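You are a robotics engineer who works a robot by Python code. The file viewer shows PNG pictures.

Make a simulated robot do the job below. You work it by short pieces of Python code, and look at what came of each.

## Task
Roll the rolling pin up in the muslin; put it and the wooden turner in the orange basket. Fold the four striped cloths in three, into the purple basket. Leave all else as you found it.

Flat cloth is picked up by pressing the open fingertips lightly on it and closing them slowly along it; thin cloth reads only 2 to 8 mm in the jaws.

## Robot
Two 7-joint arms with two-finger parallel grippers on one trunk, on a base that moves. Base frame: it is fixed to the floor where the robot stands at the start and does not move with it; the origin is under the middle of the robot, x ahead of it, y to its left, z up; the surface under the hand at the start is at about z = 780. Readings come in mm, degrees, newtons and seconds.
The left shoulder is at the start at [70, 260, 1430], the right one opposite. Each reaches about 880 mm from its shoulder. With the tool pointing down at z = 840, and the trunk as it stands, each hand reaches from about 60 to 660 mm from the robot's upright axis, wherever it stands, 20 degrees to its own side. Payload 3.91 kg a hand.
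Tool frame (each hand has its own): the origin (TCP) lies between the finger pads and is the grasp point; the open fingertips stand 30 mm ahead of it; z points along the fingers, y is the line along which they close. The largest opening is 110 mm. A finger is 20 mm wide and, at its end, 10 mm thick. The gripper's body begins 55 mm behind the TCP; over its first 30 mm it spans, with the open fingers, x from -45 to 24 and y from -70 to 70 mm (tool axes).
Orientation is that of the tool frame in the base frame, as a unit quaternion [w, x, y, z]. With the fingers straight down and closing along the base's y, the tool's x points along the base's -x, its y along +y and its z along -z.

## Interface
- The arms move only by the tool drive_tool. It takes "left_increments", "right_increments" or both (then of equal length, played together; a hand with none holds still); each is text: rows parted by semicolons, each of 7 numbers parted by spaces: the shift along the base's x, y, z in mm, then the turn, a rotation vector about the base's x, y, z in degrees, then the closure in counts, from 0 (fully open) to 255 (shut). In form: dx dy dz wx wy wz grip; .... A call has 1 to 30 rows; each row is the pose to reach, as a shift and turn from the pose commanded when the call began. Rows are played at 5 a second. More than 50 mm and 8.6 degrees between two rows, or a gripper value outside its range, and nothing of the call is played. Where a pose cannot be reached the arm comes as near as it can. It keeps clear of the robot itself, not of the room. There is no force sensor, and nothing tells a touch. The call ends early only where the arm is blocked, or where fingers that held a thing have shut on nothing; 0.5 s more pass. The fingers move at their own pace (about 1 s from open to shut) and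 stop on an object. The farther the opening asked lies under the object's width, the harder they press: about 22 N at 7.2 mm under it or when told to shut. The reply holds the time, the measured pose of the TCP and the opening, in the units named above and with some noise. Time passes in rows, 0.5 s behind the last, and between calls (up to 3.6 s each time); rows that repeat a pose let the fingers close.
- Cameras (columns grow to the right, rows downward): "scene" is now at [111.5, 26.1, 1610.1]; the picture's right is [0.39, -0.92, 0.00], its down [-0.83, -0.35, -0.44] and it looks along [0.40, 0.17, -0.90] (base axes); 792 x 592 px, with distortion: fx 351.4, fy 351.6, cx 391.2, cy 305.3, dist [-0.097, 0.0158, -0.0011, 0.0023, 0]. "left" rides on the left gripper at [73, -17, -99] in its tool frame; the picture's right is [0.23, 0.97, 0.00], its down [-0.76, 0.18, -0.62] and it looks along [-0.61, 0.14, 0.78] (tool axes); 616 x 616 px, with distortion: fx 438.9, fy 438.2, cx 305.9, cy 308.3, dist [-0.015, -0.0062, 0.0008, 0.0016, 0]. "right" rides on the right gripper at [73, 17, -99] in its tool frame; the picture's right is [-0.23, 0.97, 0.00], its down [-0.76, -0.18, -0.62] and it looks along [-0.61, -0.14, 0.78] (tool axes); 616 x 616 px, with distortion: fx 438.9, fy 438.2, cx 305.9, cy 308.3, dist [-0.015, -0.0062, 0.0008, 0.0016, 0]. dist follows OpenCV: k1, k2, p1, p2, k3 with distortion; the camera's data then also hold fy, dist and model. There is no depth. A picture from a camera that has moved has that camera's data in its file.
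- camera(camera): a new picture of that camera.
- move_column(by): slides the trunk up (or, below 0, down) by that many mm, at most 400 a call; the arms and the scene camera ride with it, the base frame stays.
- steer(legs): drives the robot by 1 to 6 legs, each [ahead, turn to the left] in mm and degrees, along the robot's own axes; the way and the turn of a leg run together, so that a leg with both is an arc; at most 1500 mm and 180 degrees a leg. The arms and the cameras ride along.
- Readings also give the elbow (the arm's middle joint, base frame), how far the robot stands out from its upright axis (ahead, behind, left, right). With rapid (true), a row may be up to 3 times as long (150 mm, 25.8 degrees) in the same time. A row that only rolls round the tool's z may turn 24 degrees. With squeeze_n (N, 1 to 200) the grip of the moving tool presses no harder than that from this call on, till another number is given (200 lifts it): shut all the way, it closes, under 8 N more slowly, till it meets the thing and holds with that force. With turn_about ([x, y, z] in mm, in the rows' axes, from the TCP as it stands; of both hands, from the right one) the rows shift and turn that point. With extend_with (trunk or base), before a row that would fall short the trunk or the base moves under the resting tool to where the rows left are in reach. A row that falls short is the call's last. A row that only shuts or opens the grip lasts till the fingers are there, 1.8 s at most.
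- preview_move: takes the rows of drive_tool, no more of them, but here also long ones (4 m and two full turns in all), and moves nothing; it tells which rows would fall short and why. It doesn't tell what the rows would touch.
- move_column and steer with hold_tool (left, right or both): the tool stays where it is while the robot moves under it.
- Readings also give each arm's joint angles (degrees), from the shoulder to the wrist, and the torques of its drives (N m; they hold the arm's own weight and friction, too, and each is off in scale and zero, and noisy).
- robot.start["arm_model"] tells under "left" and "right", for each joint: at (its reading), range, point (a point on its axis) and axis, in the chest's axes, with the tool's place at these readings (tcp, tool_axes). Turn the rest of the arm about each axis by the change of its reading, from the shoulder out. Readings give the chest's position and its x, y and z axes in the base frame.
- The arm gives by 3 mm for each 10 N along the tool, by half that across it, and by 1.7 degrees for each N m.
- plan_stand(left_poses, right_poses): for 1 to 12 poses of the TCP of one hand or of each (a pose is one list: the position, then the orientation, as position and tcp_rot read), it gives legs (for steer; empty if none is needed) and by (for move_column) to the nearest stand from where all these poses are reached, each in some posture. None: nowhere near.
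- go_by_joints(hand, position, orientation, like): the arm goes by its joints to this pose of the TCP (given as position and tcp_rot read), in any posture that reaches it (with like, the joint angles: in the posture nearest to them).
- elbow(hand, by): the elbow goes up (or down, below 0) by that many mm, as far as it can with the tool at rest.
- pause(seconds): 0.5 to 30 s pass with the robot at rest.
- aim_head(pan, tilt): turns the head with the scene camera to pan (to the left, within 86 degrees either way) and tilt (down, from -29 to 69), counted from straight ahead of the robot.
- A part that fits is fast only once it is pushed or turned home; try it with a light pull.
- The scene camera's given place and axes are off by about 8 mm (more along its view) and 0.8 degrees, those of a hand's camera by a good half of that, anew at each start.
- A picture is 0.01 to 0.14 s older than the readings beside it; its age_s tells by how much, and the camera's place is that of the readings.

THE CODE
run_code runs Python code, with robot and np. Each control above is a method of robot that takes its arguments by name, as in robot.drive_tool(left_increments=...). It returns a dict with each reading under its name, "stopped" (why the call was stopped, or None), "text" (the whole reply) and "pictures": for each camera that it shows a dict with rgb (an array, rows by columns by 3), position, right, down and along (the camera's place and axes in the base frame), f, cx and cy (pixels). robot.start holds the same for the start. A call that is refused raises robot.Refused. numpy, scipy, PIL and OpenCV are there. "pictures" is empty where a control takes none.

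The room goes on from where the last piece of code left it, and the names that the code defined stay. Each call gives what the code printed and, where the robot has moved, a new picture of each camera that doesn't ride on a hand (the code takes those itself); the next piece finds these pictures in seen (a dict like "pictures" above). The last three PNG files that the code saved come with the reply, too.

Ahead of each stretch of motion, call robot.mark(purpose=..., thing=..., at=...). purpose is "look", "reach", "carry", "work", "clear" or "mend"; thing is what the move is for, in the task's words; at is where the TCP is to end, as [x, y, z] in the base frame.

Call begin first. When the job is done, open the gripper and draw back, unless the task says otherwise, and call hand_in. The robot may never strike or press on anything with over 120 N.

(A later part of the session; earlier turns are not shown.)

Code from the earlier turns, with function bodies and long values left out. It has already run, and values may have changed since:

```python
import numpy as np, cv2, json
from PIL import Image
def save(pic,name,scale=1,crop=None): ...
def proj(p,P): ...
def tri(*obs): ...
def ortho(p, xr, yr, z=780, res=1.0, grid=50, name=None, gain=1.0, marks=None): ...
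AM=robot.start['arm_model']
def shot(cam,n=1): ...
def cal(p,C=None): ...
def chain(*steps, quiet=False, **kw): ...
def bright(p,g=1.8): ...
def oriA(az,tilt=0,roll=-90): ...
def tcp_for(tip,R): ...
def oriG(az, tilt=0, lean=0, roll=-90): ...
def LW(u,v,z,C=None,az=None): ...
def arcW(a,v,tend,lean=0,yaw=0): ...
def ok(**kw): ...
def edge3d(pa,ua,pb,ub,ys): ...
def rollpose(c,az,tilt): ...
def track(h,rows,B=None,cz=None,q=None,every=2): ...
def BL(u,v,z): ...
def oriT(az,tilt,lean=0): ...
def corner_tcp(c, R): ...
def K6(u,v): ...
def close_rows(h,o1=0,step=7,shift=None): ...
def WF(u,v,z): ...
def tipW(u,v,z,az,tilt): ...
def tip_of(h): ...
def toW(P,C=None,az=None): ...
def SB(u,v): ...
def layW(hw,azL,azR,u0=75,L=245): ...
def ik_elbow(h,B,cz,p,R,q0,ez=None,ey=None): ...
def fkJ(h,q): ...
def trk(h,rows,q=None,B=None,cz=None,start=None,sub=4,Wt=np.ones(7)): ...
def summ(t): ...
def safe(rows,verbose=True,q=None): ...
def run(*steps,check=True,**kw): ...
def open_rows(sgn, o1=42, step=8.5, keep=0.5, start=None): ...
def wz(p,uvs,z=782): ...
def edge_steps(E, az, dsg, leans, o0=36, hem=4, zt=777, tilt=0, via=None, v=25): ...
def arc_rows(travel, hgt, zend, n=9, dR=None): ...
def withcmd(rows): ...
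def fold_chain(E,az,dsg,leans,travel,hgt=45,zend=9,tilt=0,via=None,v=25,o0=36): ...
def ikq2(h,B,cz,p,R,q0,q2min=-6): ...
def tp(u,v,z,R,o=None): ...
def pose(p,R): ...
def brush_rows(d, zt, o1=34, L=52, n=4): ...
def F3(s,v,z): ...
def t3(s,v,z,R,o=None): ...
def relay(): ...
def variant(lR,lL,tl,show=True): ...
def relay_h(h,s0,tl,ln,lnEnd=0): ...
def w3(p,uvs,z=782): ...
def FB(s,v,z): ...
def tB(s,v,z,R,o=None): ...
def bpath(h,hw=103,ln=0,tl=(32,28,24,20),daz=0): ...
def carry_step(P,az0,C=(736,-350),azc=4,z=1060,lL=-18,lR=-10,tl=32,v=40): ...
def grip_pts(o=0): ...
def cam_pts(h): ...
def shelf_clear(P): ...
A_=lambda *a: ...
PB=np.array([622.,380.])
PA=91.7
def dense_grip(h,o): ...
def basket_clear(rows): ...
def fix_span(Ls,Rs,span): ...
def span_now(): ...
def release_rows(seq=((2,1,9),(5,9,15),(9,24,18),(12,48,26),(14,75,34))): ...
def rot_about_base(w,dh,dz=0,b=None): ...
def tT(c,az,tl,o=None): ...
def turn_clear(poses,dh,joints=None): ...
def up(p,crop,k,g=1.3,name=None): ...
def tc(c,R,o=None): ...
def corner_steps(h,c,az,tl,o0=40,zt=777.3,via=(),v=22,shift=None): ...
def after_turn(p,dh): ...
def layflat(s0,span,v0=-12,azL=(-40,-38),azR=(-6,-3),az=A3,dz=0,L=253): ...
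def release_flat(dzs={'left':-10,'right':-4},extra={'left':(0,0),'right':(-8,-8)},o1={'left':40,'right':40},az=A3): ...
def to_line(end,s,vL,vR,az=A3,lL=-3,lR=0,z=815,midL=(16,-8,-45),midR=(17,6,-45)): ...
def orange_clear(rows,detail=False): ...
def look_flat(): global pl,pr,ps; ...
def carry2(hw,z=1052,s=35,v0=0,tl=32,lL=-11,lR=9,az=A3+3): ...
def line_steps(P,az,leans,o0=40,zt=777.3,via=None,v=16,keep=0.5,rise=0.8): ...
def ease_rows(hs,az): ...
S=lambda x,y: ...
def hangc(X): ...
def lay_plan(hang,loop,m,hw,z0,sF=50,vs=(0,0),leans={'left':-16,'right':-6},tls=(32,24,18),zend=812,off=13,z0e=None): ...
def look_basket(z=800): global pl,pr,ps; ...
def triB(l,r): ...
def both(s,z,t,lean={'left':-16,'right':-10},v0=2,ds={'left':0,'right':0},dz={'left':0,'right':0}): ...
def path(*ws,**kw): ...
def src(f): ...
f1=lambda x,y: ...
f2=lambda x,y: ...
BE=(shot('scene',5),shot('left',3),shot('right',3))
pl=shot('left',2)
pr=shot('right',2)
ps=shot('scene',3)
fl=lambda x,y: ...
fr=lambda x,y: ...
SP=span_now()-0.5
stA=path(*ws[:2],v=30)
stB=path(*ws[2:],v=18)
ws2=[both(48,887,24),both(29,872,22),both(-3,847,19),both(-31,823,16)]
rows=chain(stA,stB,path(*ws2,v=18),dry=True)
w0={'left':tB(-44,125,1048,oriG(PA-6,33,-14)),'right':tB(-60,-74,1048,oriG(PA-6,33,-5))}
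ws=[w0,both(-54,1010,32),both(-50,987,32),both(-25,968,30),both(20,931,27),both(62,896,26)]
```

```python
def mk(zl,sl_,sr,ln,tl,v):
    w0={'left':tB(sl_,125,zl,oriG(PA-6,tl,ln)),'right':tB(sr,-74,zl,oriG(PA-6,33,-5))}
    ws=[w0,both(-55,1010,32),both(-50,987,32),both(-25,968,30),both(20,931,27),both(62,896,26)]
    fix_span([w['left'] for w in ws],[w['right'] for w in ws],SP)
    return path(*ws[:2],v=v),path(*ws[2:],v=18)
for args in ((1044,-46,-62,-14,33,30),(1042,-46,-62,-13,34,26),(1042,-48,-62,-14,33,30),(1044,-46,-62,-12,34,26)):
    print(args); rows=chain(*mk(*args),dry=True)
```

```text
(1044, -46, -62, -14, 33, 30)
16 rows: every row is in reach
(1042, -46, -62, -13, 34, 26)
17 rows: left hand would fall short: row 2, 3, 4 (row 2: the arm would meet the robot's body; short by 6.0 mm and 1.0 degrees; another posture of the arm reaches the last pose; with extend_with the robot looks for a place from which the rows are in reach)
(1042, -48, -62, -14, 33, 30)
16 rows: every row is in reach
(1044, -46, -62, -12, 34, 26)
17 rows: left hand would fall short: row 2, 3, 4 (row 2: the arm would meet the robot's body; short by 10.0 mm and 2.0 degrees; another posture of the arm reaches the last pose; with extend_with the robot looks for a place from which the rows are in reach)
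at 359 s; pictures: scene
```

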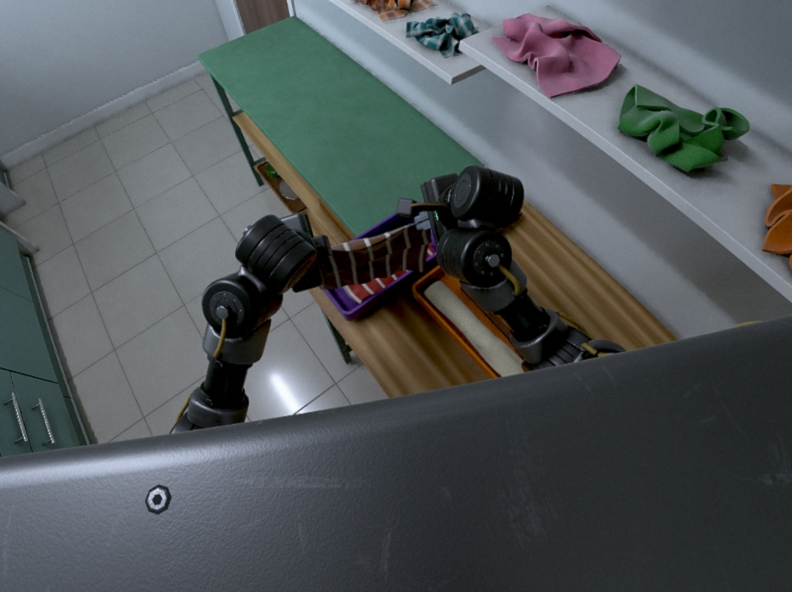

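```python
for args in ((1042,-46,-62,-16,33,26),(1042,-42,-60,-15,32,26),(1042,-40,-60,-16,32,22),(1040,-40,-60,-15,31,22),(1044,-46,-62,-15,33,30)):
    print(args); rows=chain(*mk(*args),dry=True)
rows=chain(*mk(1044,-46,-62,-14,33,30),dry=True); t=trk(rows) if False else None
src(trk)
```

```text
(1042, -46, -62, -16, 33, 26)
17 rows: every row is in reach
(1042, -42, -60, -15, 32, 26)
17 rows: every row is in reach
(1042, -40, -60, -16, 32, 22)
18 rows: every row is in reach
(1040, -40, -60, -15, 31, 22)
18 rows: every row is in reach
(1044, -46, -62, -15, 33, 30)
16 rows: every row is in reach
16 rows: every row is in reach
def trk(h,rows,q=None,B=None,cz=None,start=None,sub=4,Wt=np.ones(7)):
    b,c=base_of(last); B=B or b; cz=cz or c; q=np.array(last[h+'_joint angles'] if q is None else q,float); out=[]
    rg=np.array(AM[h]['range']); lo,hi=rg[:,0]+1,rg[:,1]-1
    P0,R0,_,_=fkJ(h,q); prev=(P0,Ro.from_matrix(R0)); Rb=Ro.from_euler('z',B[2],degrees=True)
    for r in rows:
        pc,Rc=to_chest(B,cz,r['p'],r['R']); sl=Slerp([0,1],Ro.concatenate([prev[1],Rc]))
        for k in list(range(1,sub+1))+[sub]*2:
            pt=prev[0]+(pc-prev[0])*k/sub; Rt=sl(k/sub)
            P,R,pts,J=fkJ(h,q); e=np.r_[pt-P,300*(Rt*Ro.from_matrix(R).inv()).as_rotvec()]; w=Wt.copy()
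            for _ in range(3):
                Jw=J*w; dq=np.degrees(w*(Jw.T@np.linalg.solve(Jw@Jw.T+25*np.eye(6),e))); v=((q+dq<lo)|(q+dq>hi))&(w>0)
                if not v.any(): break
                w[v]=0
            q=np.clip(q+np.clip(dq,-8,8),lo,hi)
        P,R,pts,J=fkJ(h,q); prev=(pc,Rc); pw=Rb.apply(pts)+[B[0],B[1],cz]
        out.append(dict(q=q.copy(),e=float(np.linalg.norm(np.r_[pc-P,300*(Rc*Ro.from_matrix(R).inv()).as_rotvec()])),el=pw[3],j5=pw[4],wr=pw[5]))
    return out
at 359 s; pictures: scene
```

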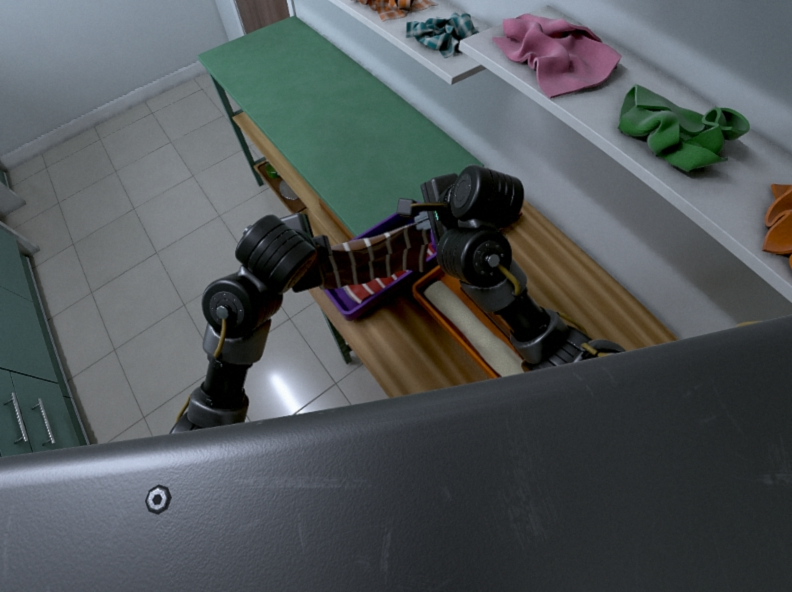

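```python
sts=mk(1043,-40,-60,-15.5,32,26)
robot.mark(purpose='work',thing='brown striped cloth (lay the bottom third in the purple basket)',at=sts[1]['left'][-1]['p'].round().tolist())
run(*sts)
look_basket(805)
```

```text
17 rows: every row is in reach
left err 0 elbow ymin 152 xmax 168 z 1066..1122 j6min -100 qend [33, 7, -53, 74, -22, -67, 8] elend [165, 262, 1122] wall 760 shelf 403
right err 0 elbow ymin -65 xmax 642 z 1075..1143 j6min -100 qend [34, -17, 6, 54, 27, -56, 38] elend [557, 77, 1143] wall 528 shelf 176
left t 364.1 [508.  426.2 922.4] err [-0.2  0.2  0.5] [ 0.   0.1 -0.1] open 2.3 elbow [164.0, 262.0, 1122.0] q [33.0, 6.9, -52.6, 74.5, -21.6, -66.9, 7.3]
right t 364.1 [714.9 431.4 923. ] err [-0.5 -0.4  0.4] [ 0.3  0.1 -0.2] open 2.6 elbow [600.0, 51.0, 1126.0] q [31.5, -7.9, -9.3, 57.1, 9.4, -61.1, 67.3]
at 364 s; pictures: scene, b.png, c.png, a.png
```

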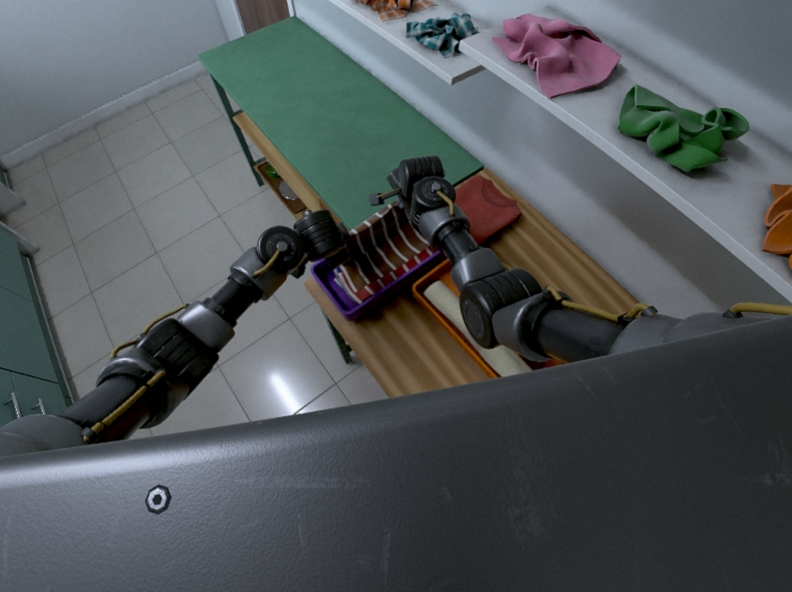

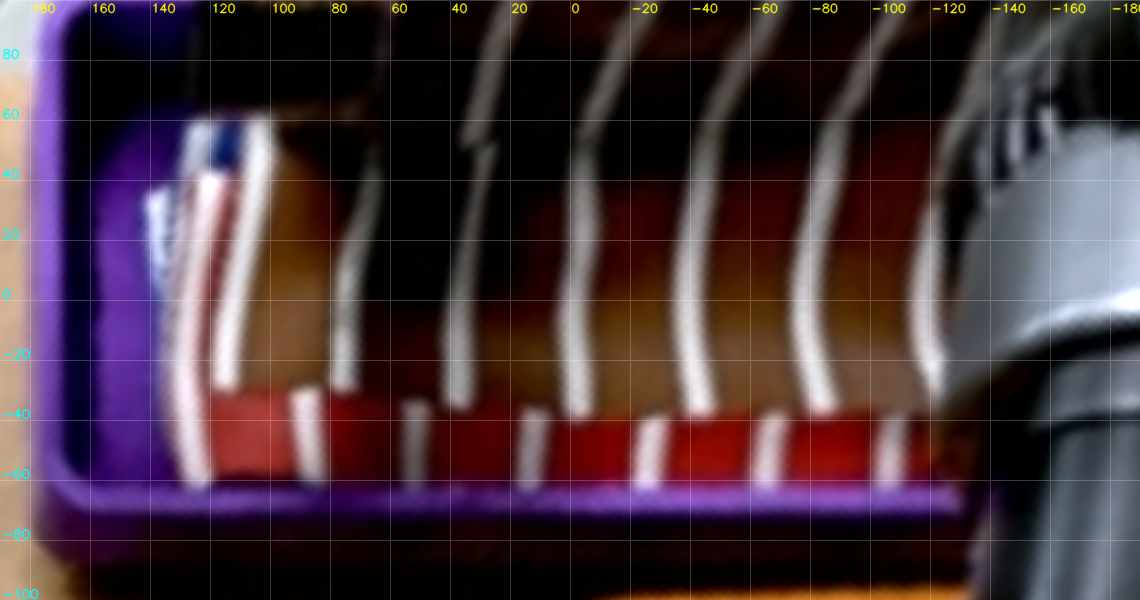

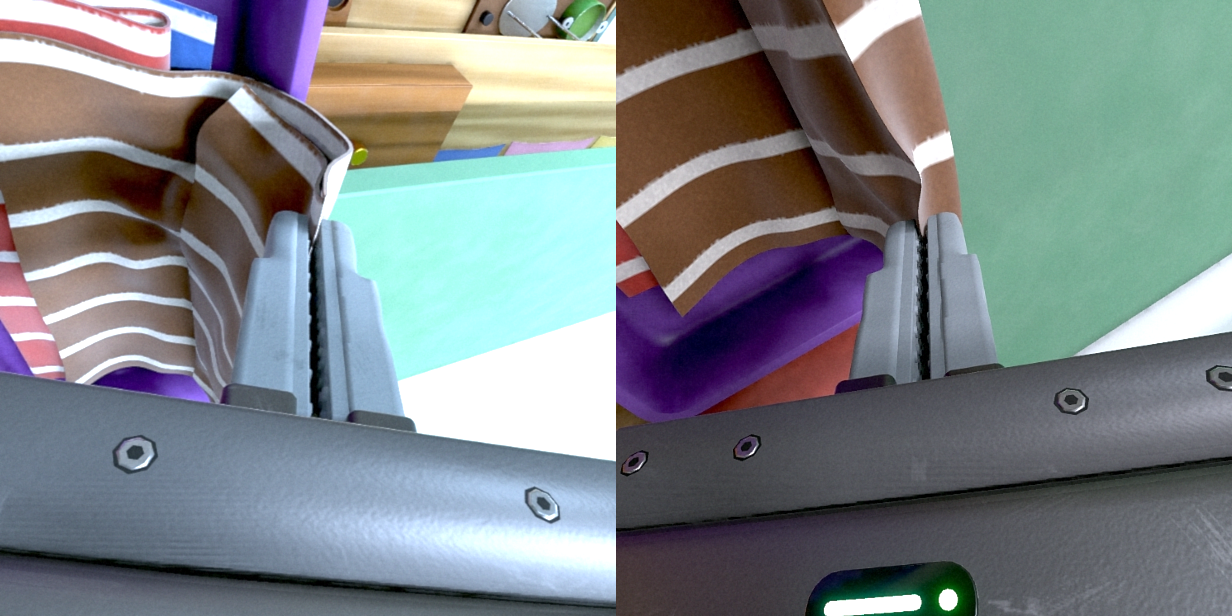

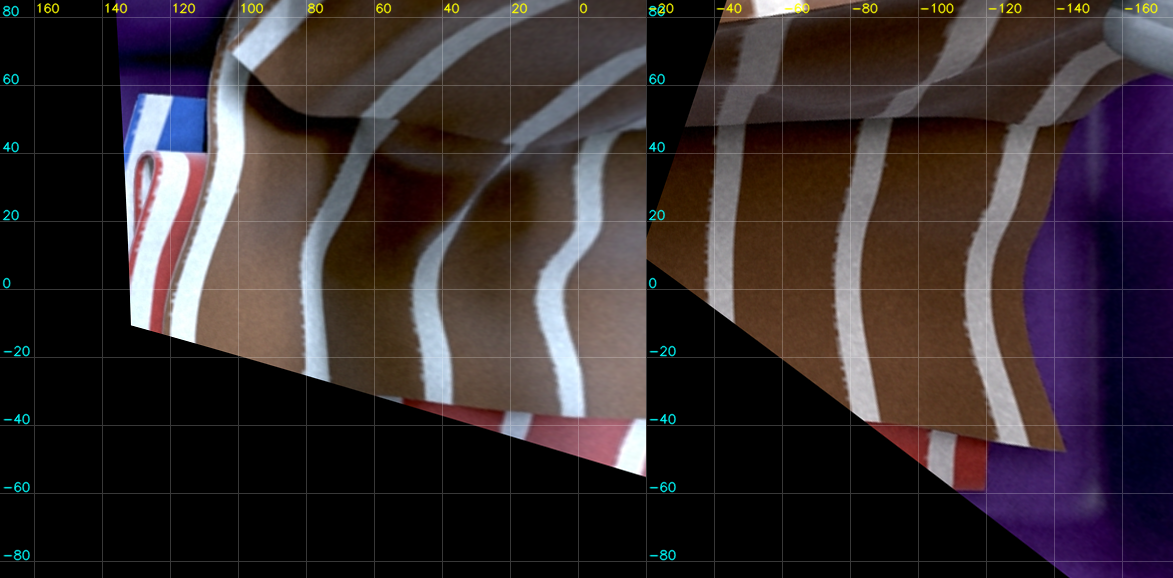

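```python
save(bright(pl,1.1),'a.png',3,(0,120,280,420)); save(bright(pr,1.2),'b.png',3,(0,0,320,340))
for nm,a_,b in (('edge 6th',(53,348),(4,217)),('edge 7th',(76,381),(52,293)),('flap 6th',(192,330),(194,142)),('flap 7th',(194,366),(220,217)),('flap 5th',(190,298),(147,35))):
    X,e=tri((cal(pl),a_),(cal(pr),b)); print(nm,toW(X[None],PB,PA).round(1),e)
```

```text
edge 6th [[-41.7 -88.6 794.4]] [1.8, 1.8]
edge 7th [[ -40.5 -125.9  805.8]] [3.5, 3.5]
flap 6th [[ 50.7 -91.7 802.8]] [0.4, 0.4]
flap 7th [[  47.2 -125.8  816.2]] [1.5, 1.5]
flap 5th [[ 49.5 -44.5 805.9]] [1.5, 1.5]
at 364 s; pictures: a.png, b.png
```

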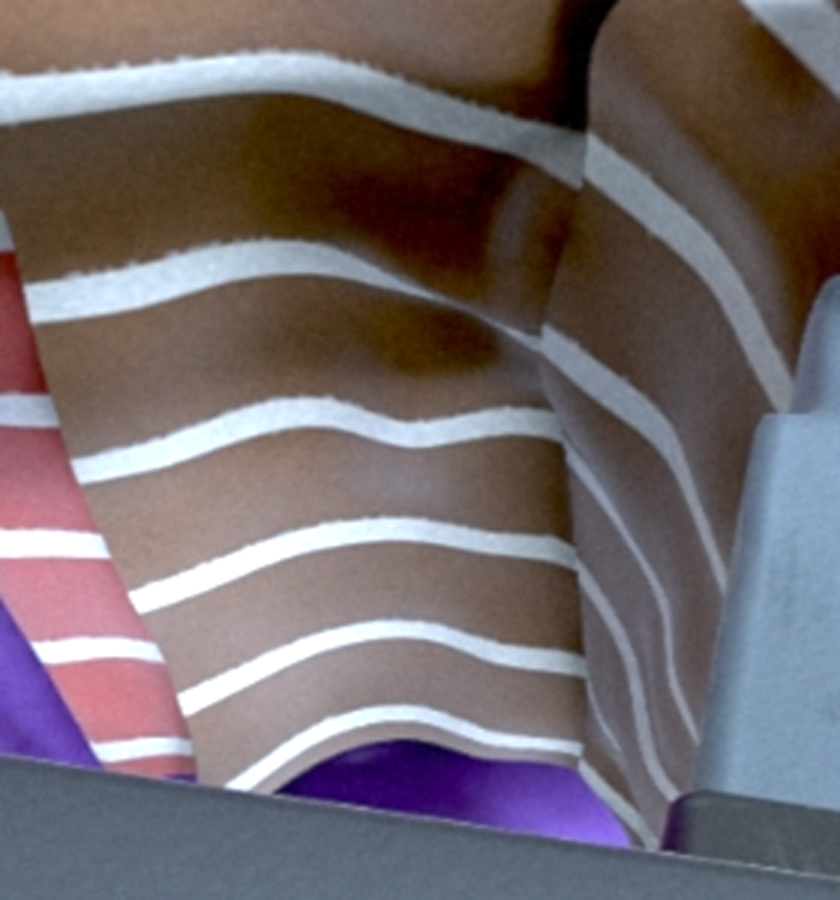

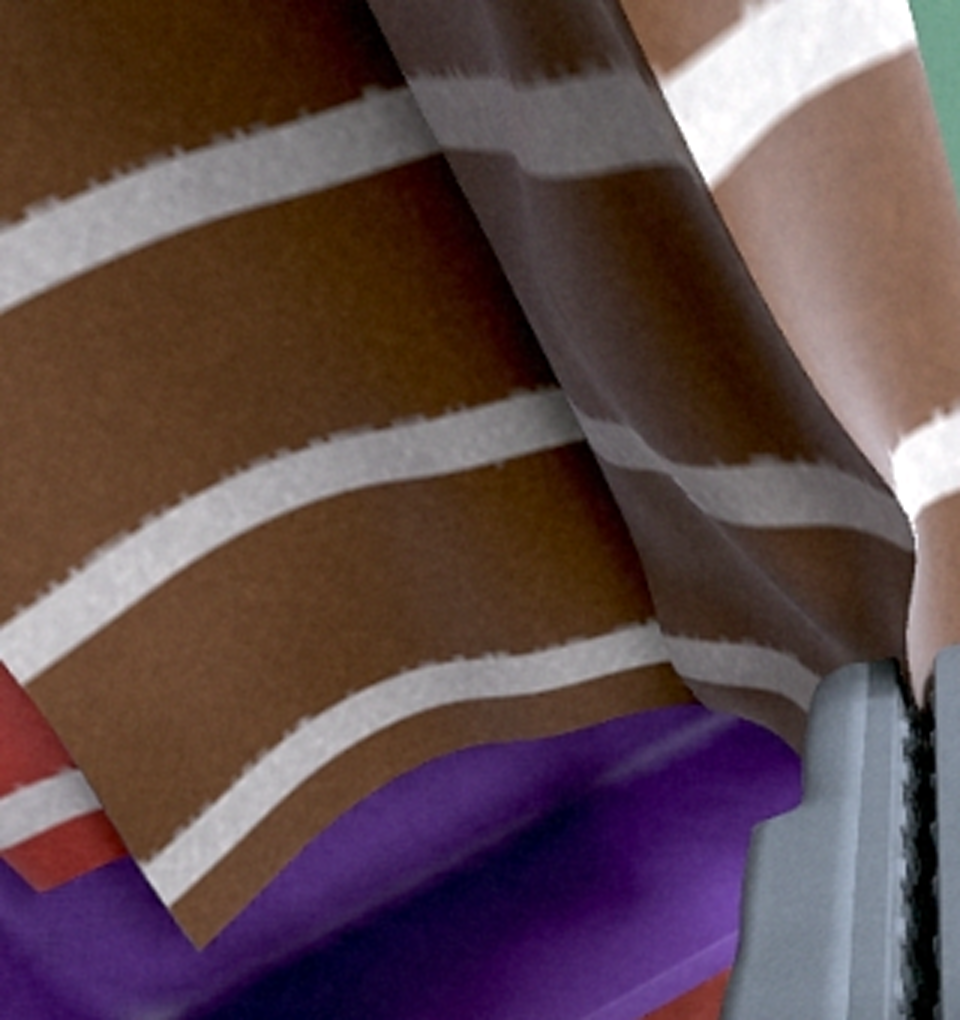

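```python
dd=lambda k:{'left':3*k,'right':-3*k}
ws2=[both(48,890,24,ds=dd(.3)),both(30,874,22,ds=dd(.6)),both(0,848,19,ds=dd(1)),both(-26,821,16,ds=dd(1))]
fix_span([w['left'] for w in ws2],[w['right'] for w in ws2],SP)
rows=chain(path(*ws2,v=18),dry=True); print(basket_clear(rows),orange_clear(rows))
robot.mark(purpose='work',thing='brown striped cloth (fold the other two thirds over)',at=ws2[-1]['left']['p'].round().tolist())
run(path(*ws2,v=18))
look_basket(810)
```

```text
8 rows: every row is in reach
{'left': np.float64(32.7), 'right': np.float64(27.5)} {'left': 91.4, 'right': 30.2}
8 rows: every row is in reach
left err 0 elbow ymin 216 xmax 172 z 1097..1119 j6min -67 qend [26, 3, -53, 69, -21, -62, 9] elend [172, 216, 1097] wall 823 shelf 424
right err 0 elbow ymin 2 xmax 603 z 1096..1124 j6min -65 qend [24, -4, -12, 59, 11, -65, 66] elend [603, 2, 1096] wall 596 shelf 214
left t 366.4 [510.7 345.1 848.5] err [ 0.1 -0.6 -0.2] [-0.2 -0.1 -0.1] open 2.3 elbow [171.0, 215.0, 1096.1] q [26.0, 2.8, -52.2, 68.7, -21.5, -62.0, 8.4]
right t 366.4 [718.3 344.8 849. ] err [ 0.3 -0.9 -0.4] [ 0.   0.1 -0.3] open 2.6 elbow [601.0, 2.0, 1095.0] q [23.5, -4.4, -11.6, 59.6, 12.0, -65.1, 65.1]
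at 366 s; pictures: scene, b.png, c.png, a.png
```

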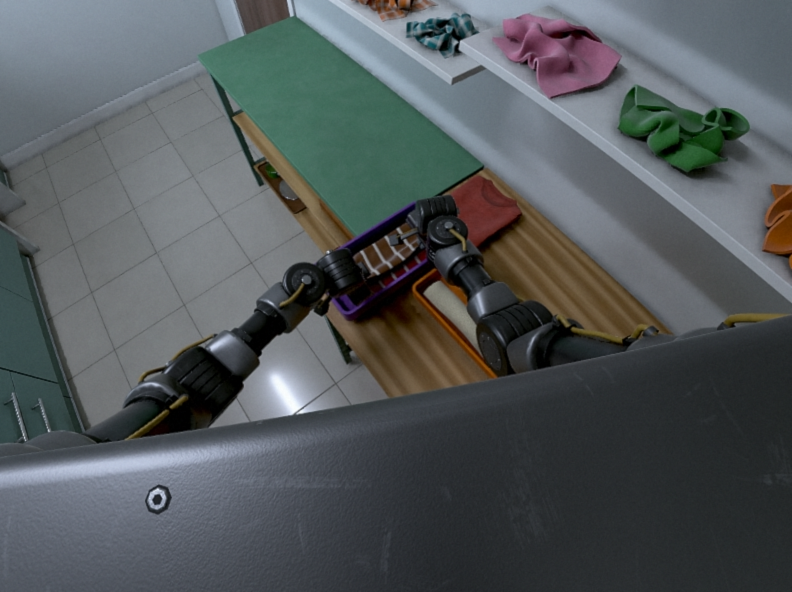

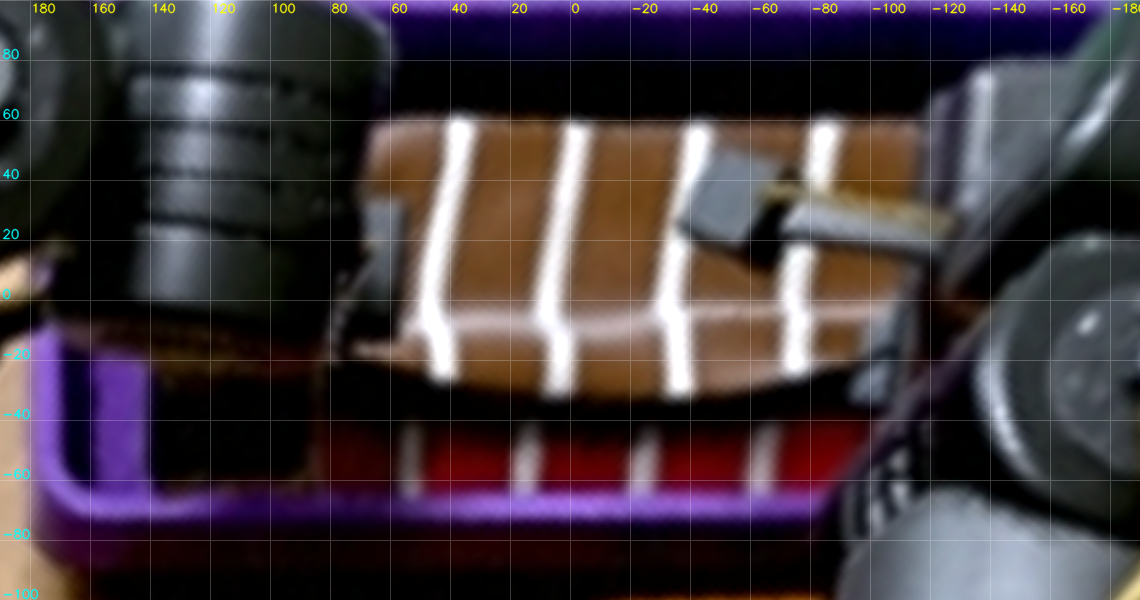

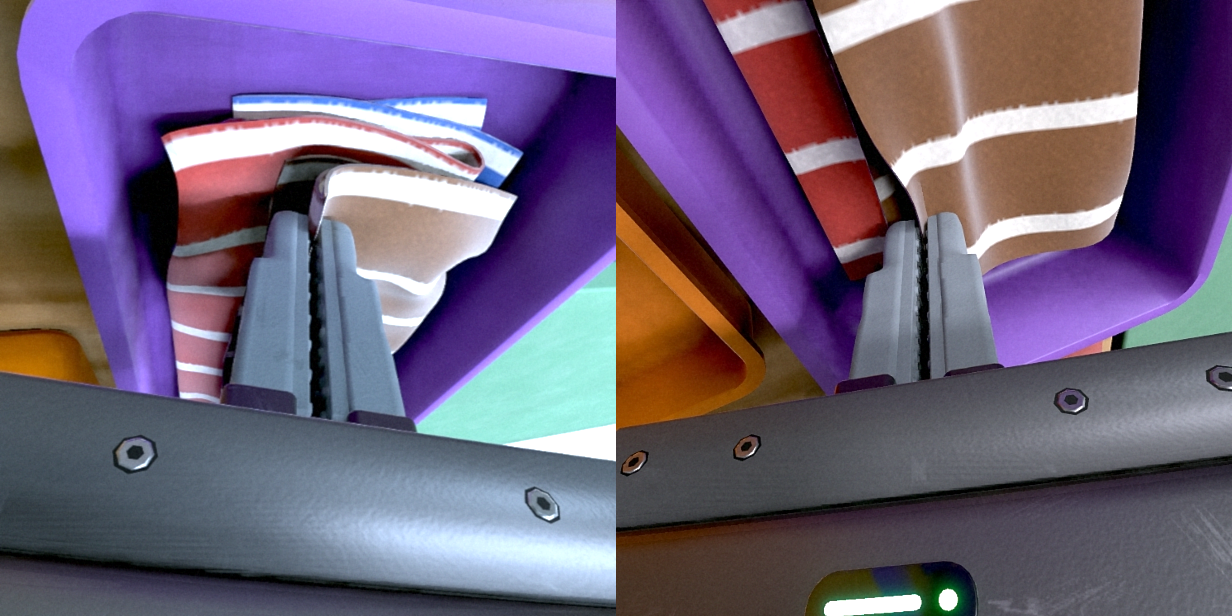

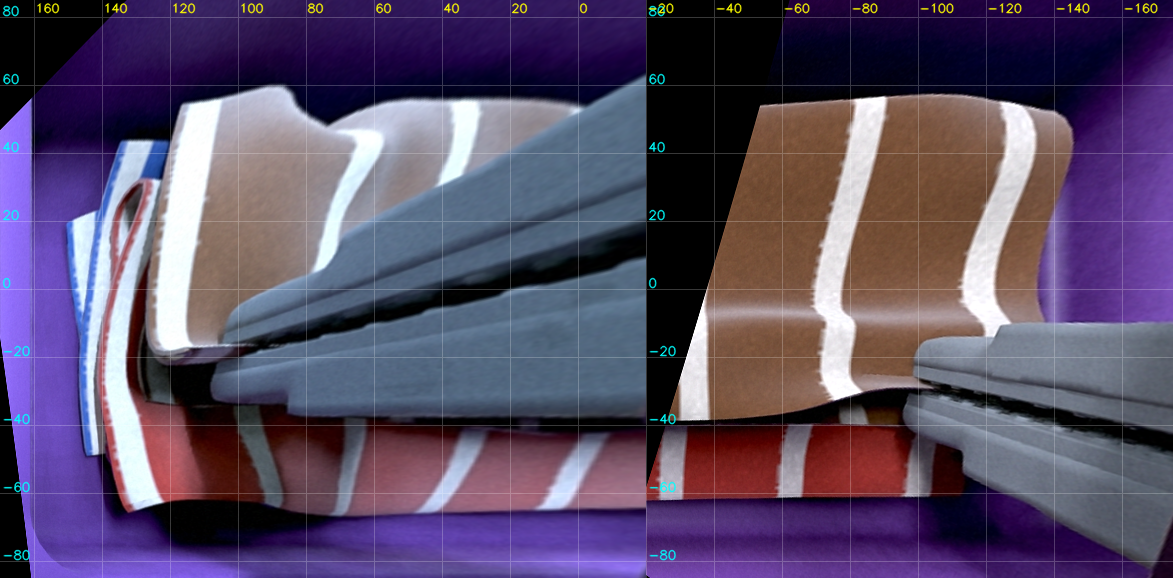

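```python
rr=release_rows(((3,0,8),(3,0,8),(7,7,14),(11,22,18),(13,46,26),(14,72,34)))
print(basket_clear(rr),orange_clear(rr))
robot.mark(purpose='clear',thing='brown striped cloth',at=rr['left'][-1]['p'].round().tolist())
run(('rows',rr))
look_basket(812)
```

```text
{'left': np.float64(22.3), 'right': np.float64(17.1)} {'left': 91.3, 'right': 30.2}
6 rows: every row is in reach
left err 0 elbow ymin 195 xmax 171 z 1087..1096 j6min -77 qend [22, 1, -42, 84, -31, -77, 9] elend [170, 195, 1087] wall 802 shelf 419
right err 0 elbow ymin -20 xmax 610 z 1086..1094 j6min -80 qend [21, -1, -15, 78, 15, -80, 64] elend [610, -20, 1086] wall 574 shelf 206
left t 368.1 [511.3 331.5 921.1] err [ 0.3 -0.2  0.4] [-0.1 -0.  -0.1] open 33.5 elbow [170.0, 194.0, 1086.0] q [22.1, 1.1, -41.6, 83.9, -31.6, -77.1, 9.3]
right t 368.1 [718.2 331.  921.4] err [-0.2 -0.7  0. ] [ 0.   0.1 -0.2] open 34.3 elbow [611.0, -21.0, 1085.0] q [20.6, -1.1, -15.3, 78.3, 13.5, -80.6, 66.0]
at 368 s; pictures: scene, b.png, c.png, a.png
```

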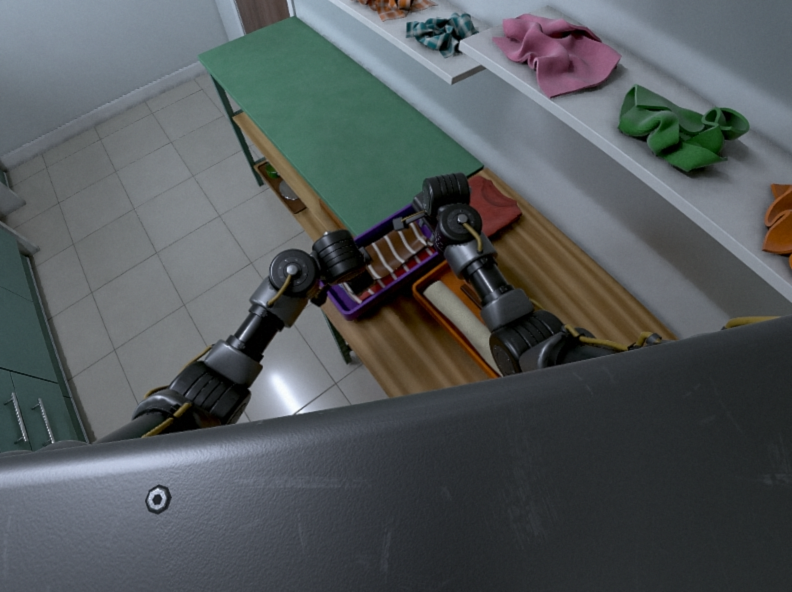

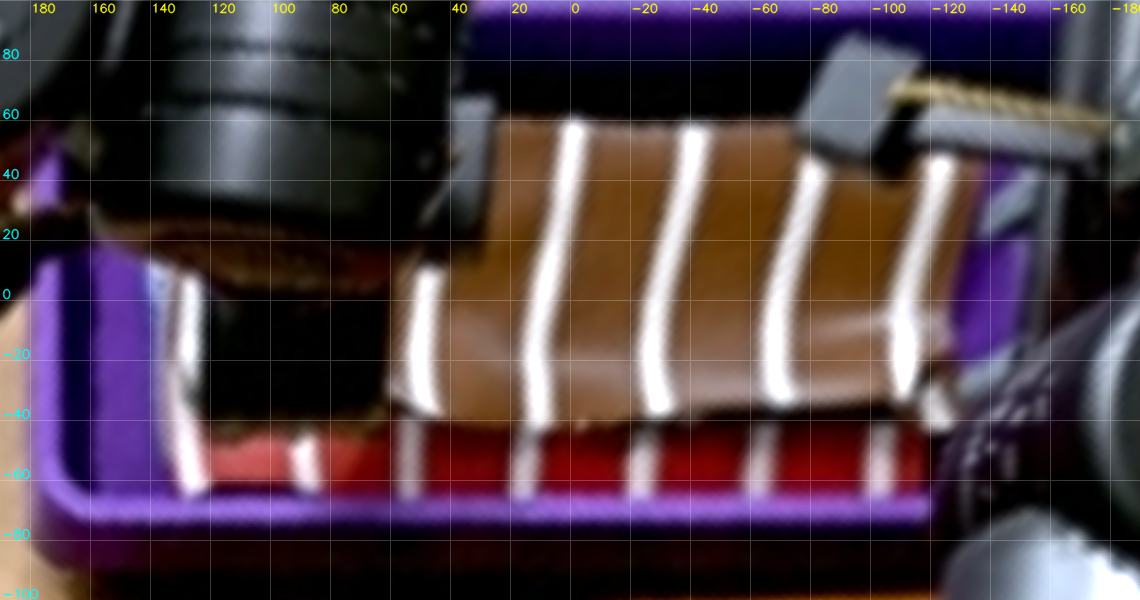

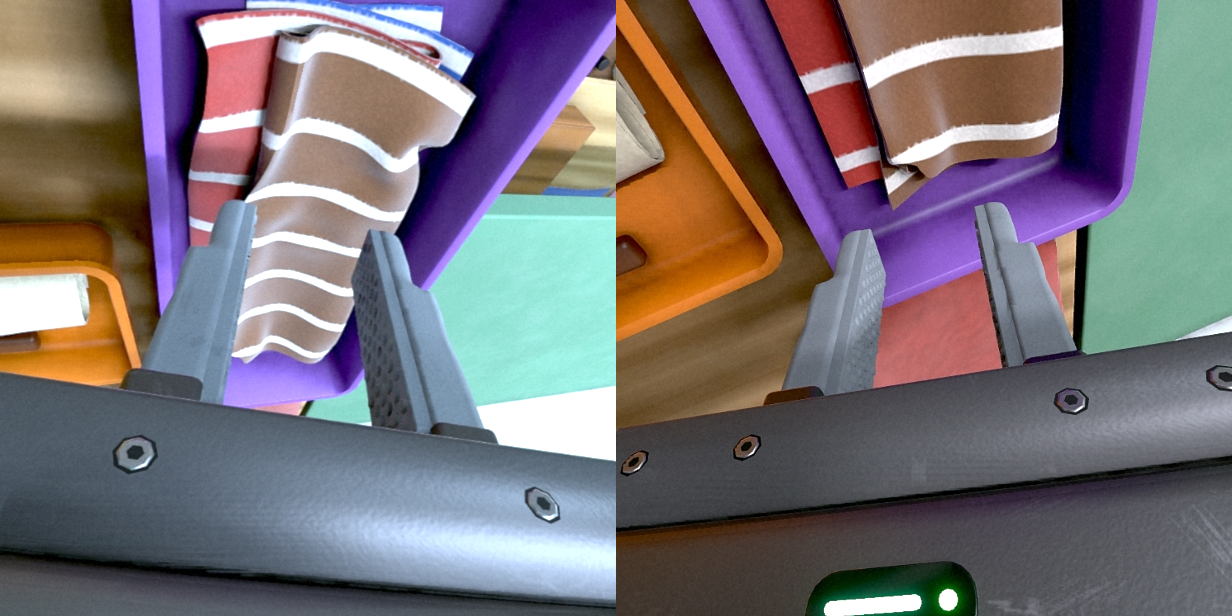

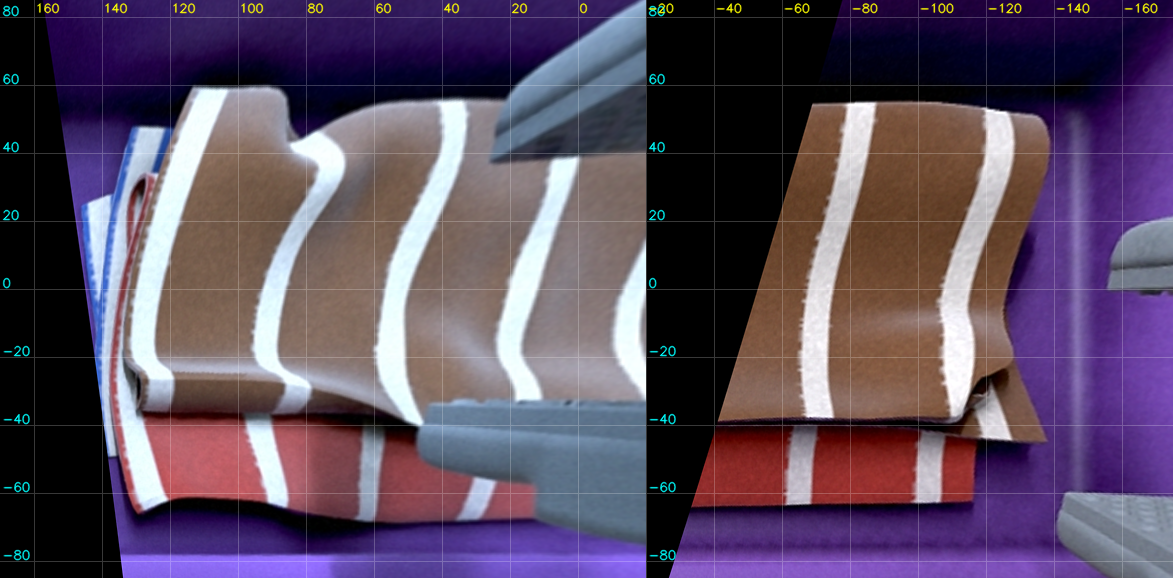

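```python
pl=shot('left',4); pr=shot('right',4); BRW=(pl,pr,ps)
save(bright(pl,0.95),'a.png',3.2,(180,0,490,380)); save(bright(pr,1.1),'b.png',3.6,(180,0,460,230))
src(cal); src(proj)
```

```text
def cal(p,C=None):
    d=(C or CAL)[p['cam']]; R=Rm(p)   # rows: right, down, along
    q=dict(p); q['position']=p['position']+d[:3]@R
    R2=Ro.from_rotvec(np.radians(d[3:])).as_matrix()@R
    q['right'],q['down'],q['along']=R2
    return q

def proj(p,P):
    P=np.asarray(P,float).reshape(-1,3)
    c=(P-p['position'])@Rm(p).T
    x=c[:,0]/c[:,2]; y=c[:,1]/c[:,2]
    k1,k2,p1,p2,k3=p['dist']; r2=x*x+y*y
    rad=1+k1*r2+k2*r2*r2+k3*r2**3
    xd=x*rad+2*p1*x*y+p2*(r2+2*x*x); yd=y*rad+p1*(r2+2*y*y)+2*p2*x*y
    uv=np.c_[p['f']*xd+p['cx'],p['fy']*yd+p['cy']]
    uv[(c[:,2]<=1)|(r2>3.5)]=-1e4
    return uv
at 368 s; pictures: a.png, b.png
```

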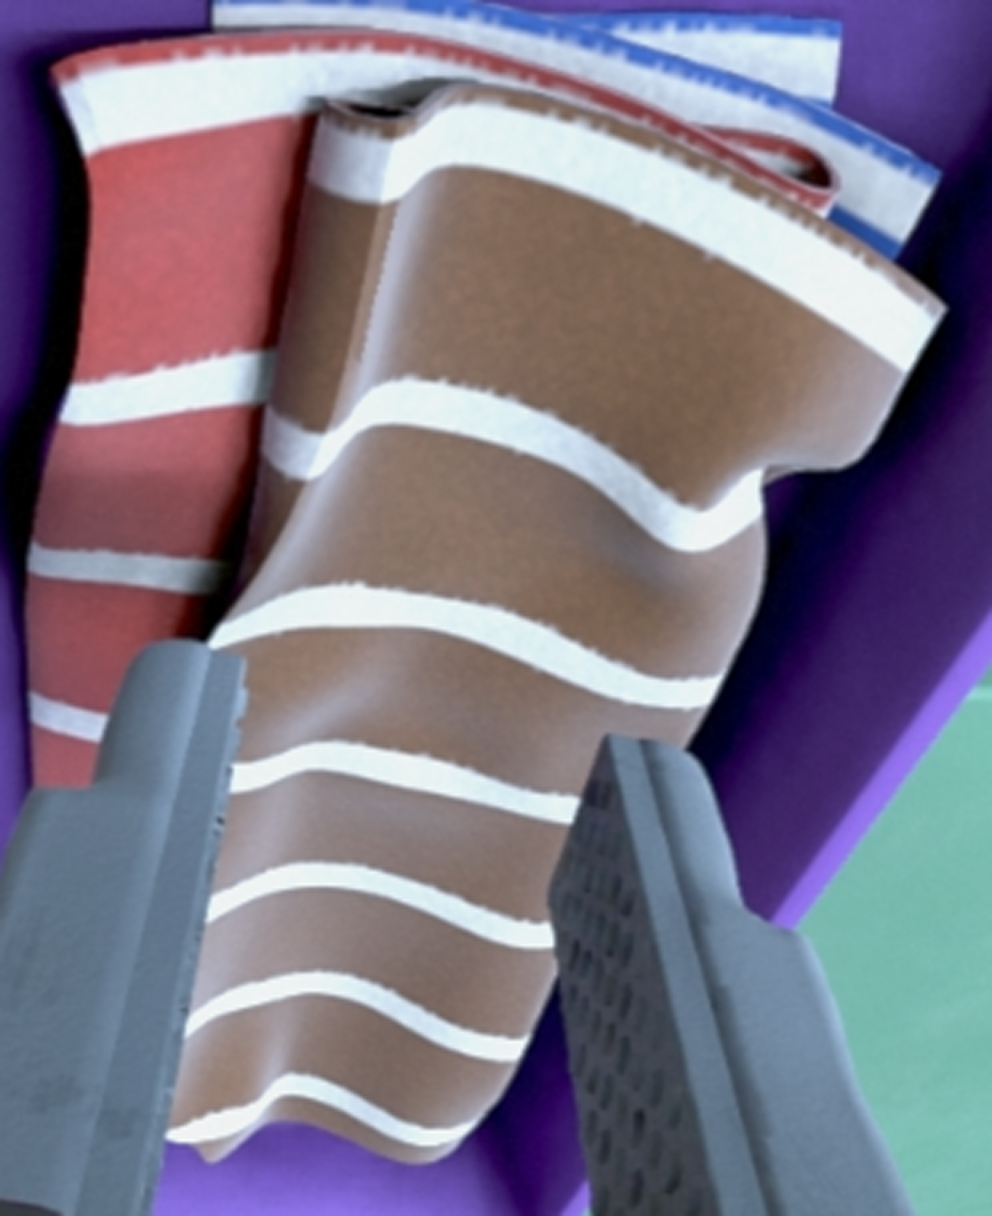

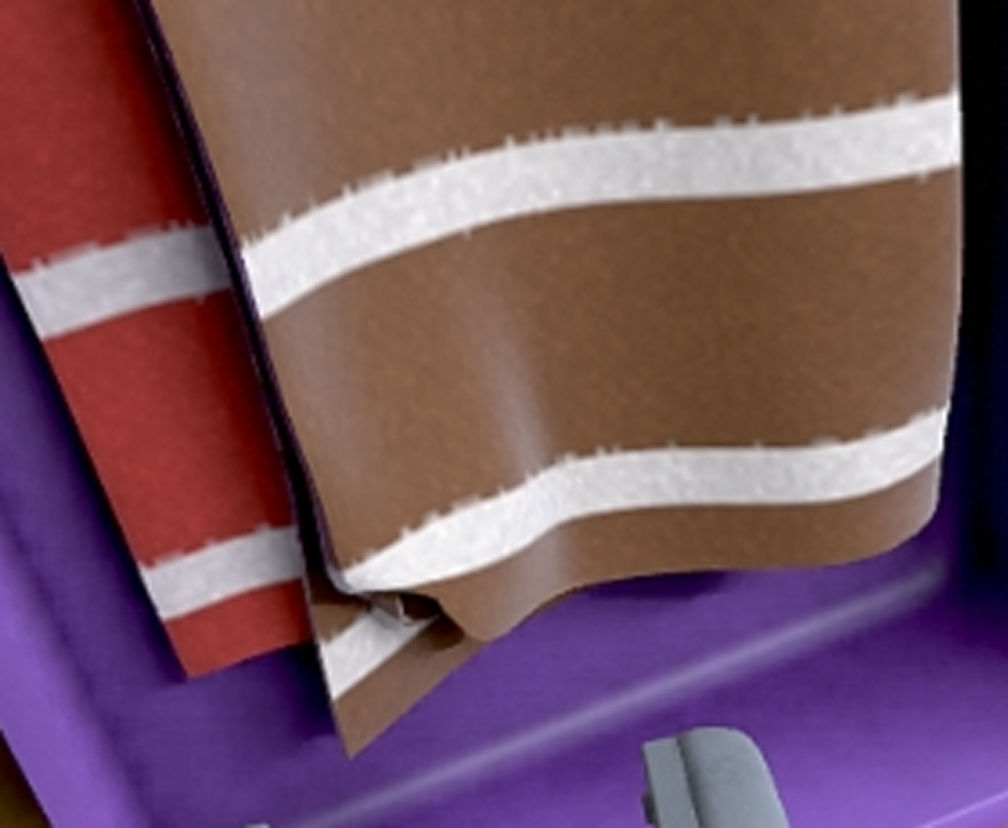

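```python
def curve3(pa,A,pb,Bc,n=200):
    Bc=np.array(Bc,float); t=np.linspace(0,len(Bc)-1,n); Bi=np.c_[np.interp(t,np.arange(len(Bc)),Bc[:,0]),np.interp(t,np.arange(len(Bc)),Bc[:,1])]
    out=[]
    for a_ in A:
        rs=[tri((cal(pa),a_),(cal(pb),b)) for b in Bi]; i=int(np.argmin([r[1][0] for r in rs])); out.append((rs[i][0],rs[i][1][0]))
    return out
fl=lambda x,y:(x/3.2+180-0.34,y/3.2-0.34); fr=lambda x,y:(x/3.6+180-0.36,y/3.6-0.36)
for nm,A,Bc in (('6th',[(190,1022),(250,996),(320,983),(390,1012),(450,1040),(515,1048)],[(252,282),(400,218),(550,172),(750,158),(955,130)]),('7th',[(185,1132),(245,1113),(295,1085),(350,1105),(410,1133),(460,1133)],[(350,582),(460,540),(580,488),(800,475),(940,435)])):
    print(nm,[(toW(X[None],PB,PA).round(0)[0].tolist(),e) for X,e in curve3(pl,[fl(*a_) for a_ in A],pr,[fr(*b) for b in Bc])])
ps_b,pl_b,pr_b=BE
a_=ortho(cal(ps_b),(860,1090),(-610,-360),795,3.6,20,None,2.0); b__=ortho(cal(pl_b),(860,1090),(-610,-360),795,3.6,20,'b.png',1.1); c_=ortho(cal(pr_b),(860,1090),(-610,-360),795,3.6,20,'c.png',1.6)
Image.fromarray(a_).save('a.png')
```

```text
6th [([-32.0, -71.0, 809.0], 0.1), ([-16.0, -73.0, 802.0], 0.0), ([2.0, -76.0, 798.0], 0.1), ([18.0, -77.0, 806.0], 0.1), ([32.0, -78.0, 815.0], 0.0), ([49.0, -81.0, 817.0], 0.1)]
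7th [([-31.0, -108.0, 818.0], 0.1), ([-15.0, -111.0, 813.0], 0.0), ([1.0, -116.0, 803.0], 0.0), ([15.0, -118.0, 809.0], 0.1), ([30.0, -117.0, 820.0], 0.0), ([44.0, -118.0, 820.0], 0.0)]
at 368 s; pictures: b.png, c.png, a.png
```

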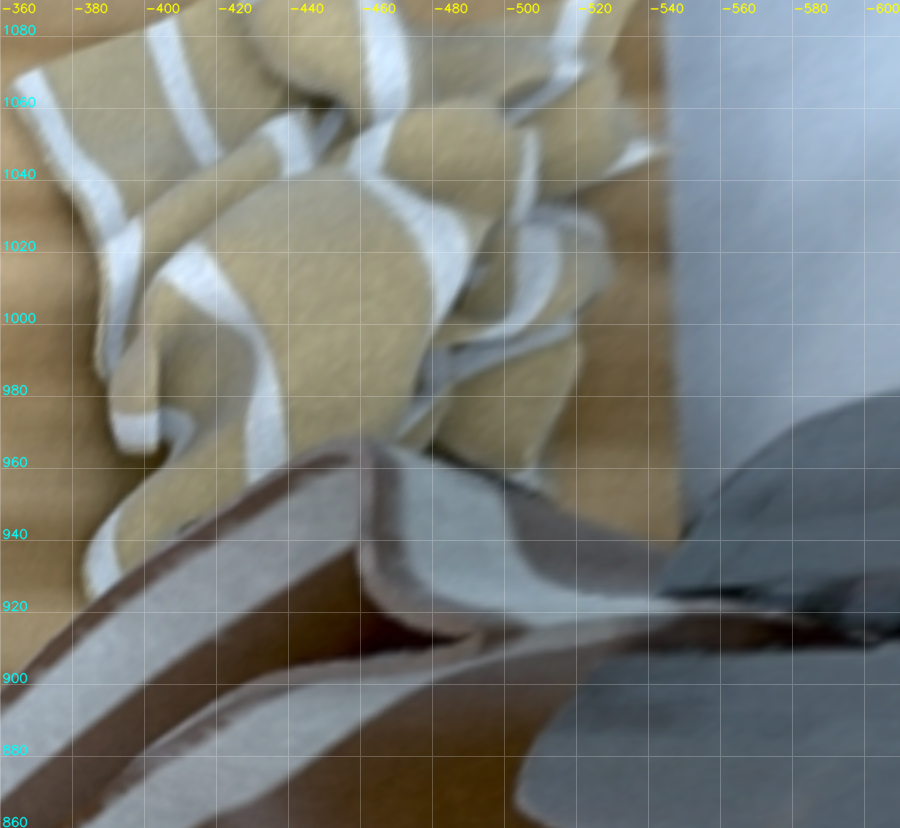

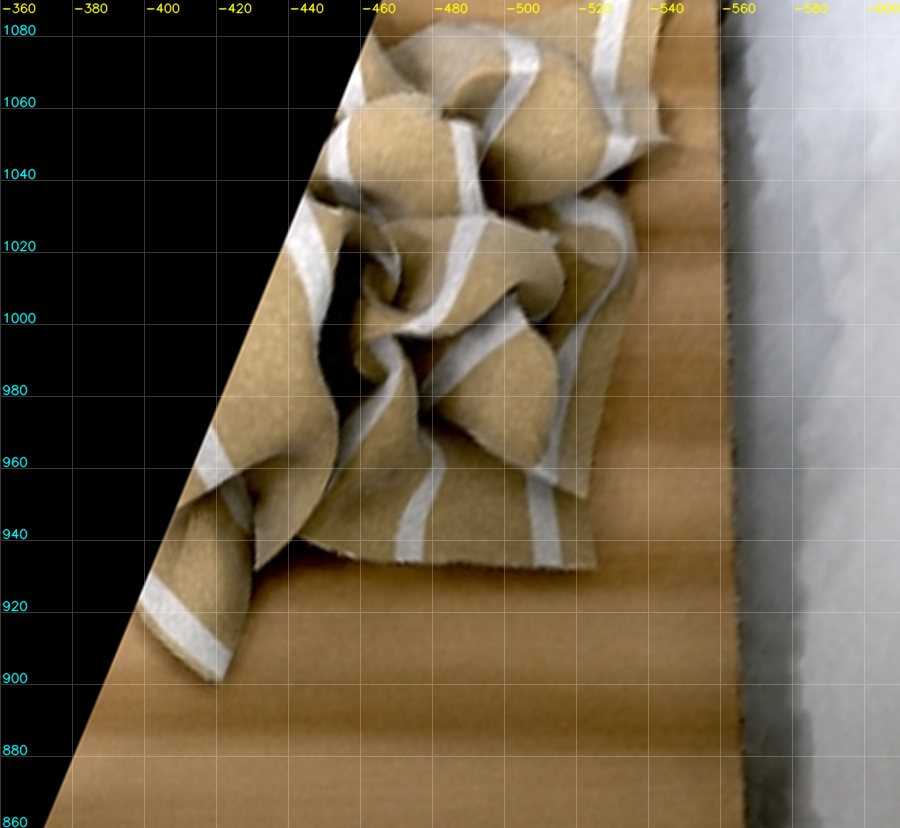

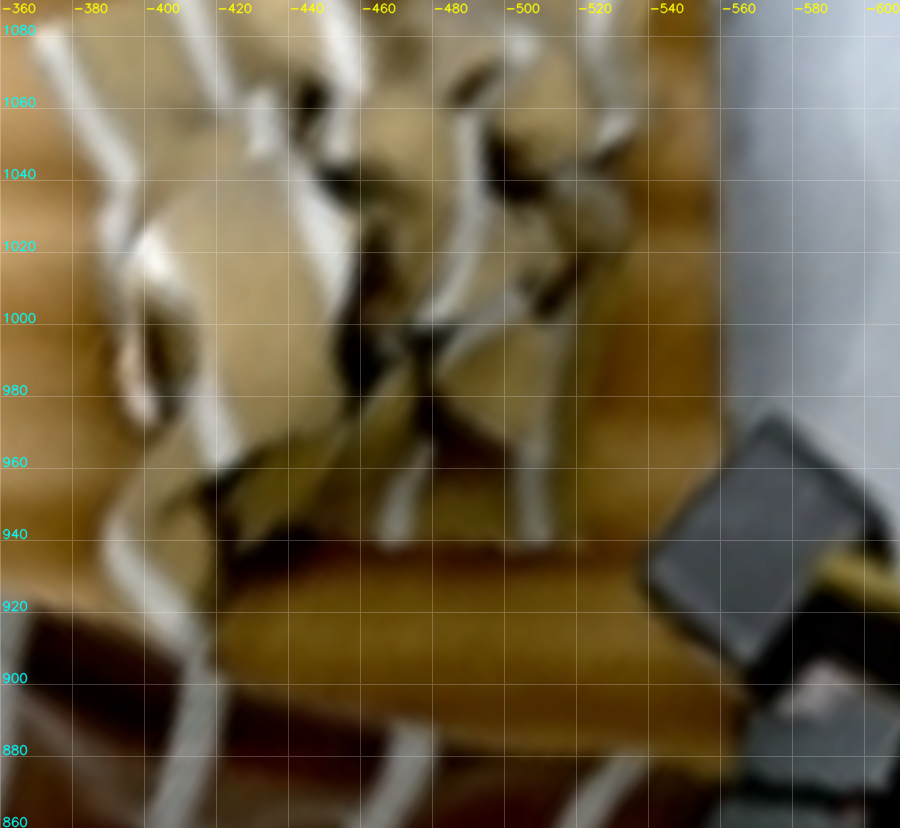

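```python
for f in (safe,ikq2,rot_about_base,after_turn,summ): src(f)
print(AM['right']['range'])
save(bright(pr_b,1.7),'a.png',4.5,(300,0,510,150)); save(bright(pl_b,1.1),'b.png',5,(310,30,470,210))
```

```text
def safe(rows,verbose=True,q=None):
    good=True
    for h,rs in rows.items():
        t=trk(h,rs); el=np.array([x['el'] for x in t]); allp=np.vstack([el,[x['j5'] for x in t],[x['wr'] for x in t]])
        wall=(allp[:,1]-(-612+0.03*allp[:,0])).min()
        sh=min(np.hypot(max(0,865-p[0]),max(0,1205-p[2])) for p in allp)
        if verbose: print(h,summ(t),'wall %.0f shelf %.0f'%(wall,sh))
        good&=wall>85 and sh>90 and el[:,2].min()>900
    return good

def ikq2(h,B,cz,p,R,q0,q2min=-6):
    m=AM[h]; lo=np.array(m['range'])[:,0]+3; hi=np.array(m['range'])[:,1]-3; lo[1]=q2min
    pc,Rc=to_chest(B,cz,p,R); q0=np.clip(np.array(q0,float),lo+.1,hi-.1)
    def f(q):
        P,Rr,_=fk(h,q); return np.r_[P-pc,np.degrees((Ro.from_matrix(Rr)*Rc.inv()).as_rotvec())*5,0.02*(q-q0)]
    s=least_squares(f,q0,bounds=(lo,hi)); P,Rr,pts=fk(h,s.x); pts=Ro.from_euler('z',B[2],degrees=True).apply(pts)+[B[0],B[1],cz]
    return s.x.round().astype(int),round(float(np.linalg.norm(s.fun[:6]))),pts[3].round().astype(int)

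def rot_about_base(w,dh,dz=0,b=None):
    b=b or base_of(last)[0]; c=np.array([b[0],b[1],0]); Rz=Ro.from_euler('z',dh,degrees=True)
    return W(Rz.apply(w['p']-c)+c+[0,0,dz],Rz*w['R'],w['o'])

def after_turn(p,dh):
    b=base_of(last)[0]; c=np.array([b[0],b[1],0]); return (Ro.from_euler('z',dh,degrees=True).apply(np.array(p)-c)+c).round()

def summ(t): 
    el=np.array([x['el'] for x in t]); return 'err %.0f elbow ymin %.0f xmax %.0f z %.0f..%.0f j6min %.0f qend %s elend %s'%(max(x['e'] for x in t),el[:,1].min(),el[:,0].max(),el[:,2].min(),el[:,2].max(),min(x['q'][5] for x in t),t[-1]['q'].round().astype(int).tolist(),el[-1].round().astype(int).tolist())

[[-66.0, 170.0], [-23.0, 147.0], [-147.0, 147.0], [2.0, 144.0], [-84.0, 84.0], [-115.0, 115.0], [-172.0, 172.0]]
at 368 s; pictures: a.png, b.png
```

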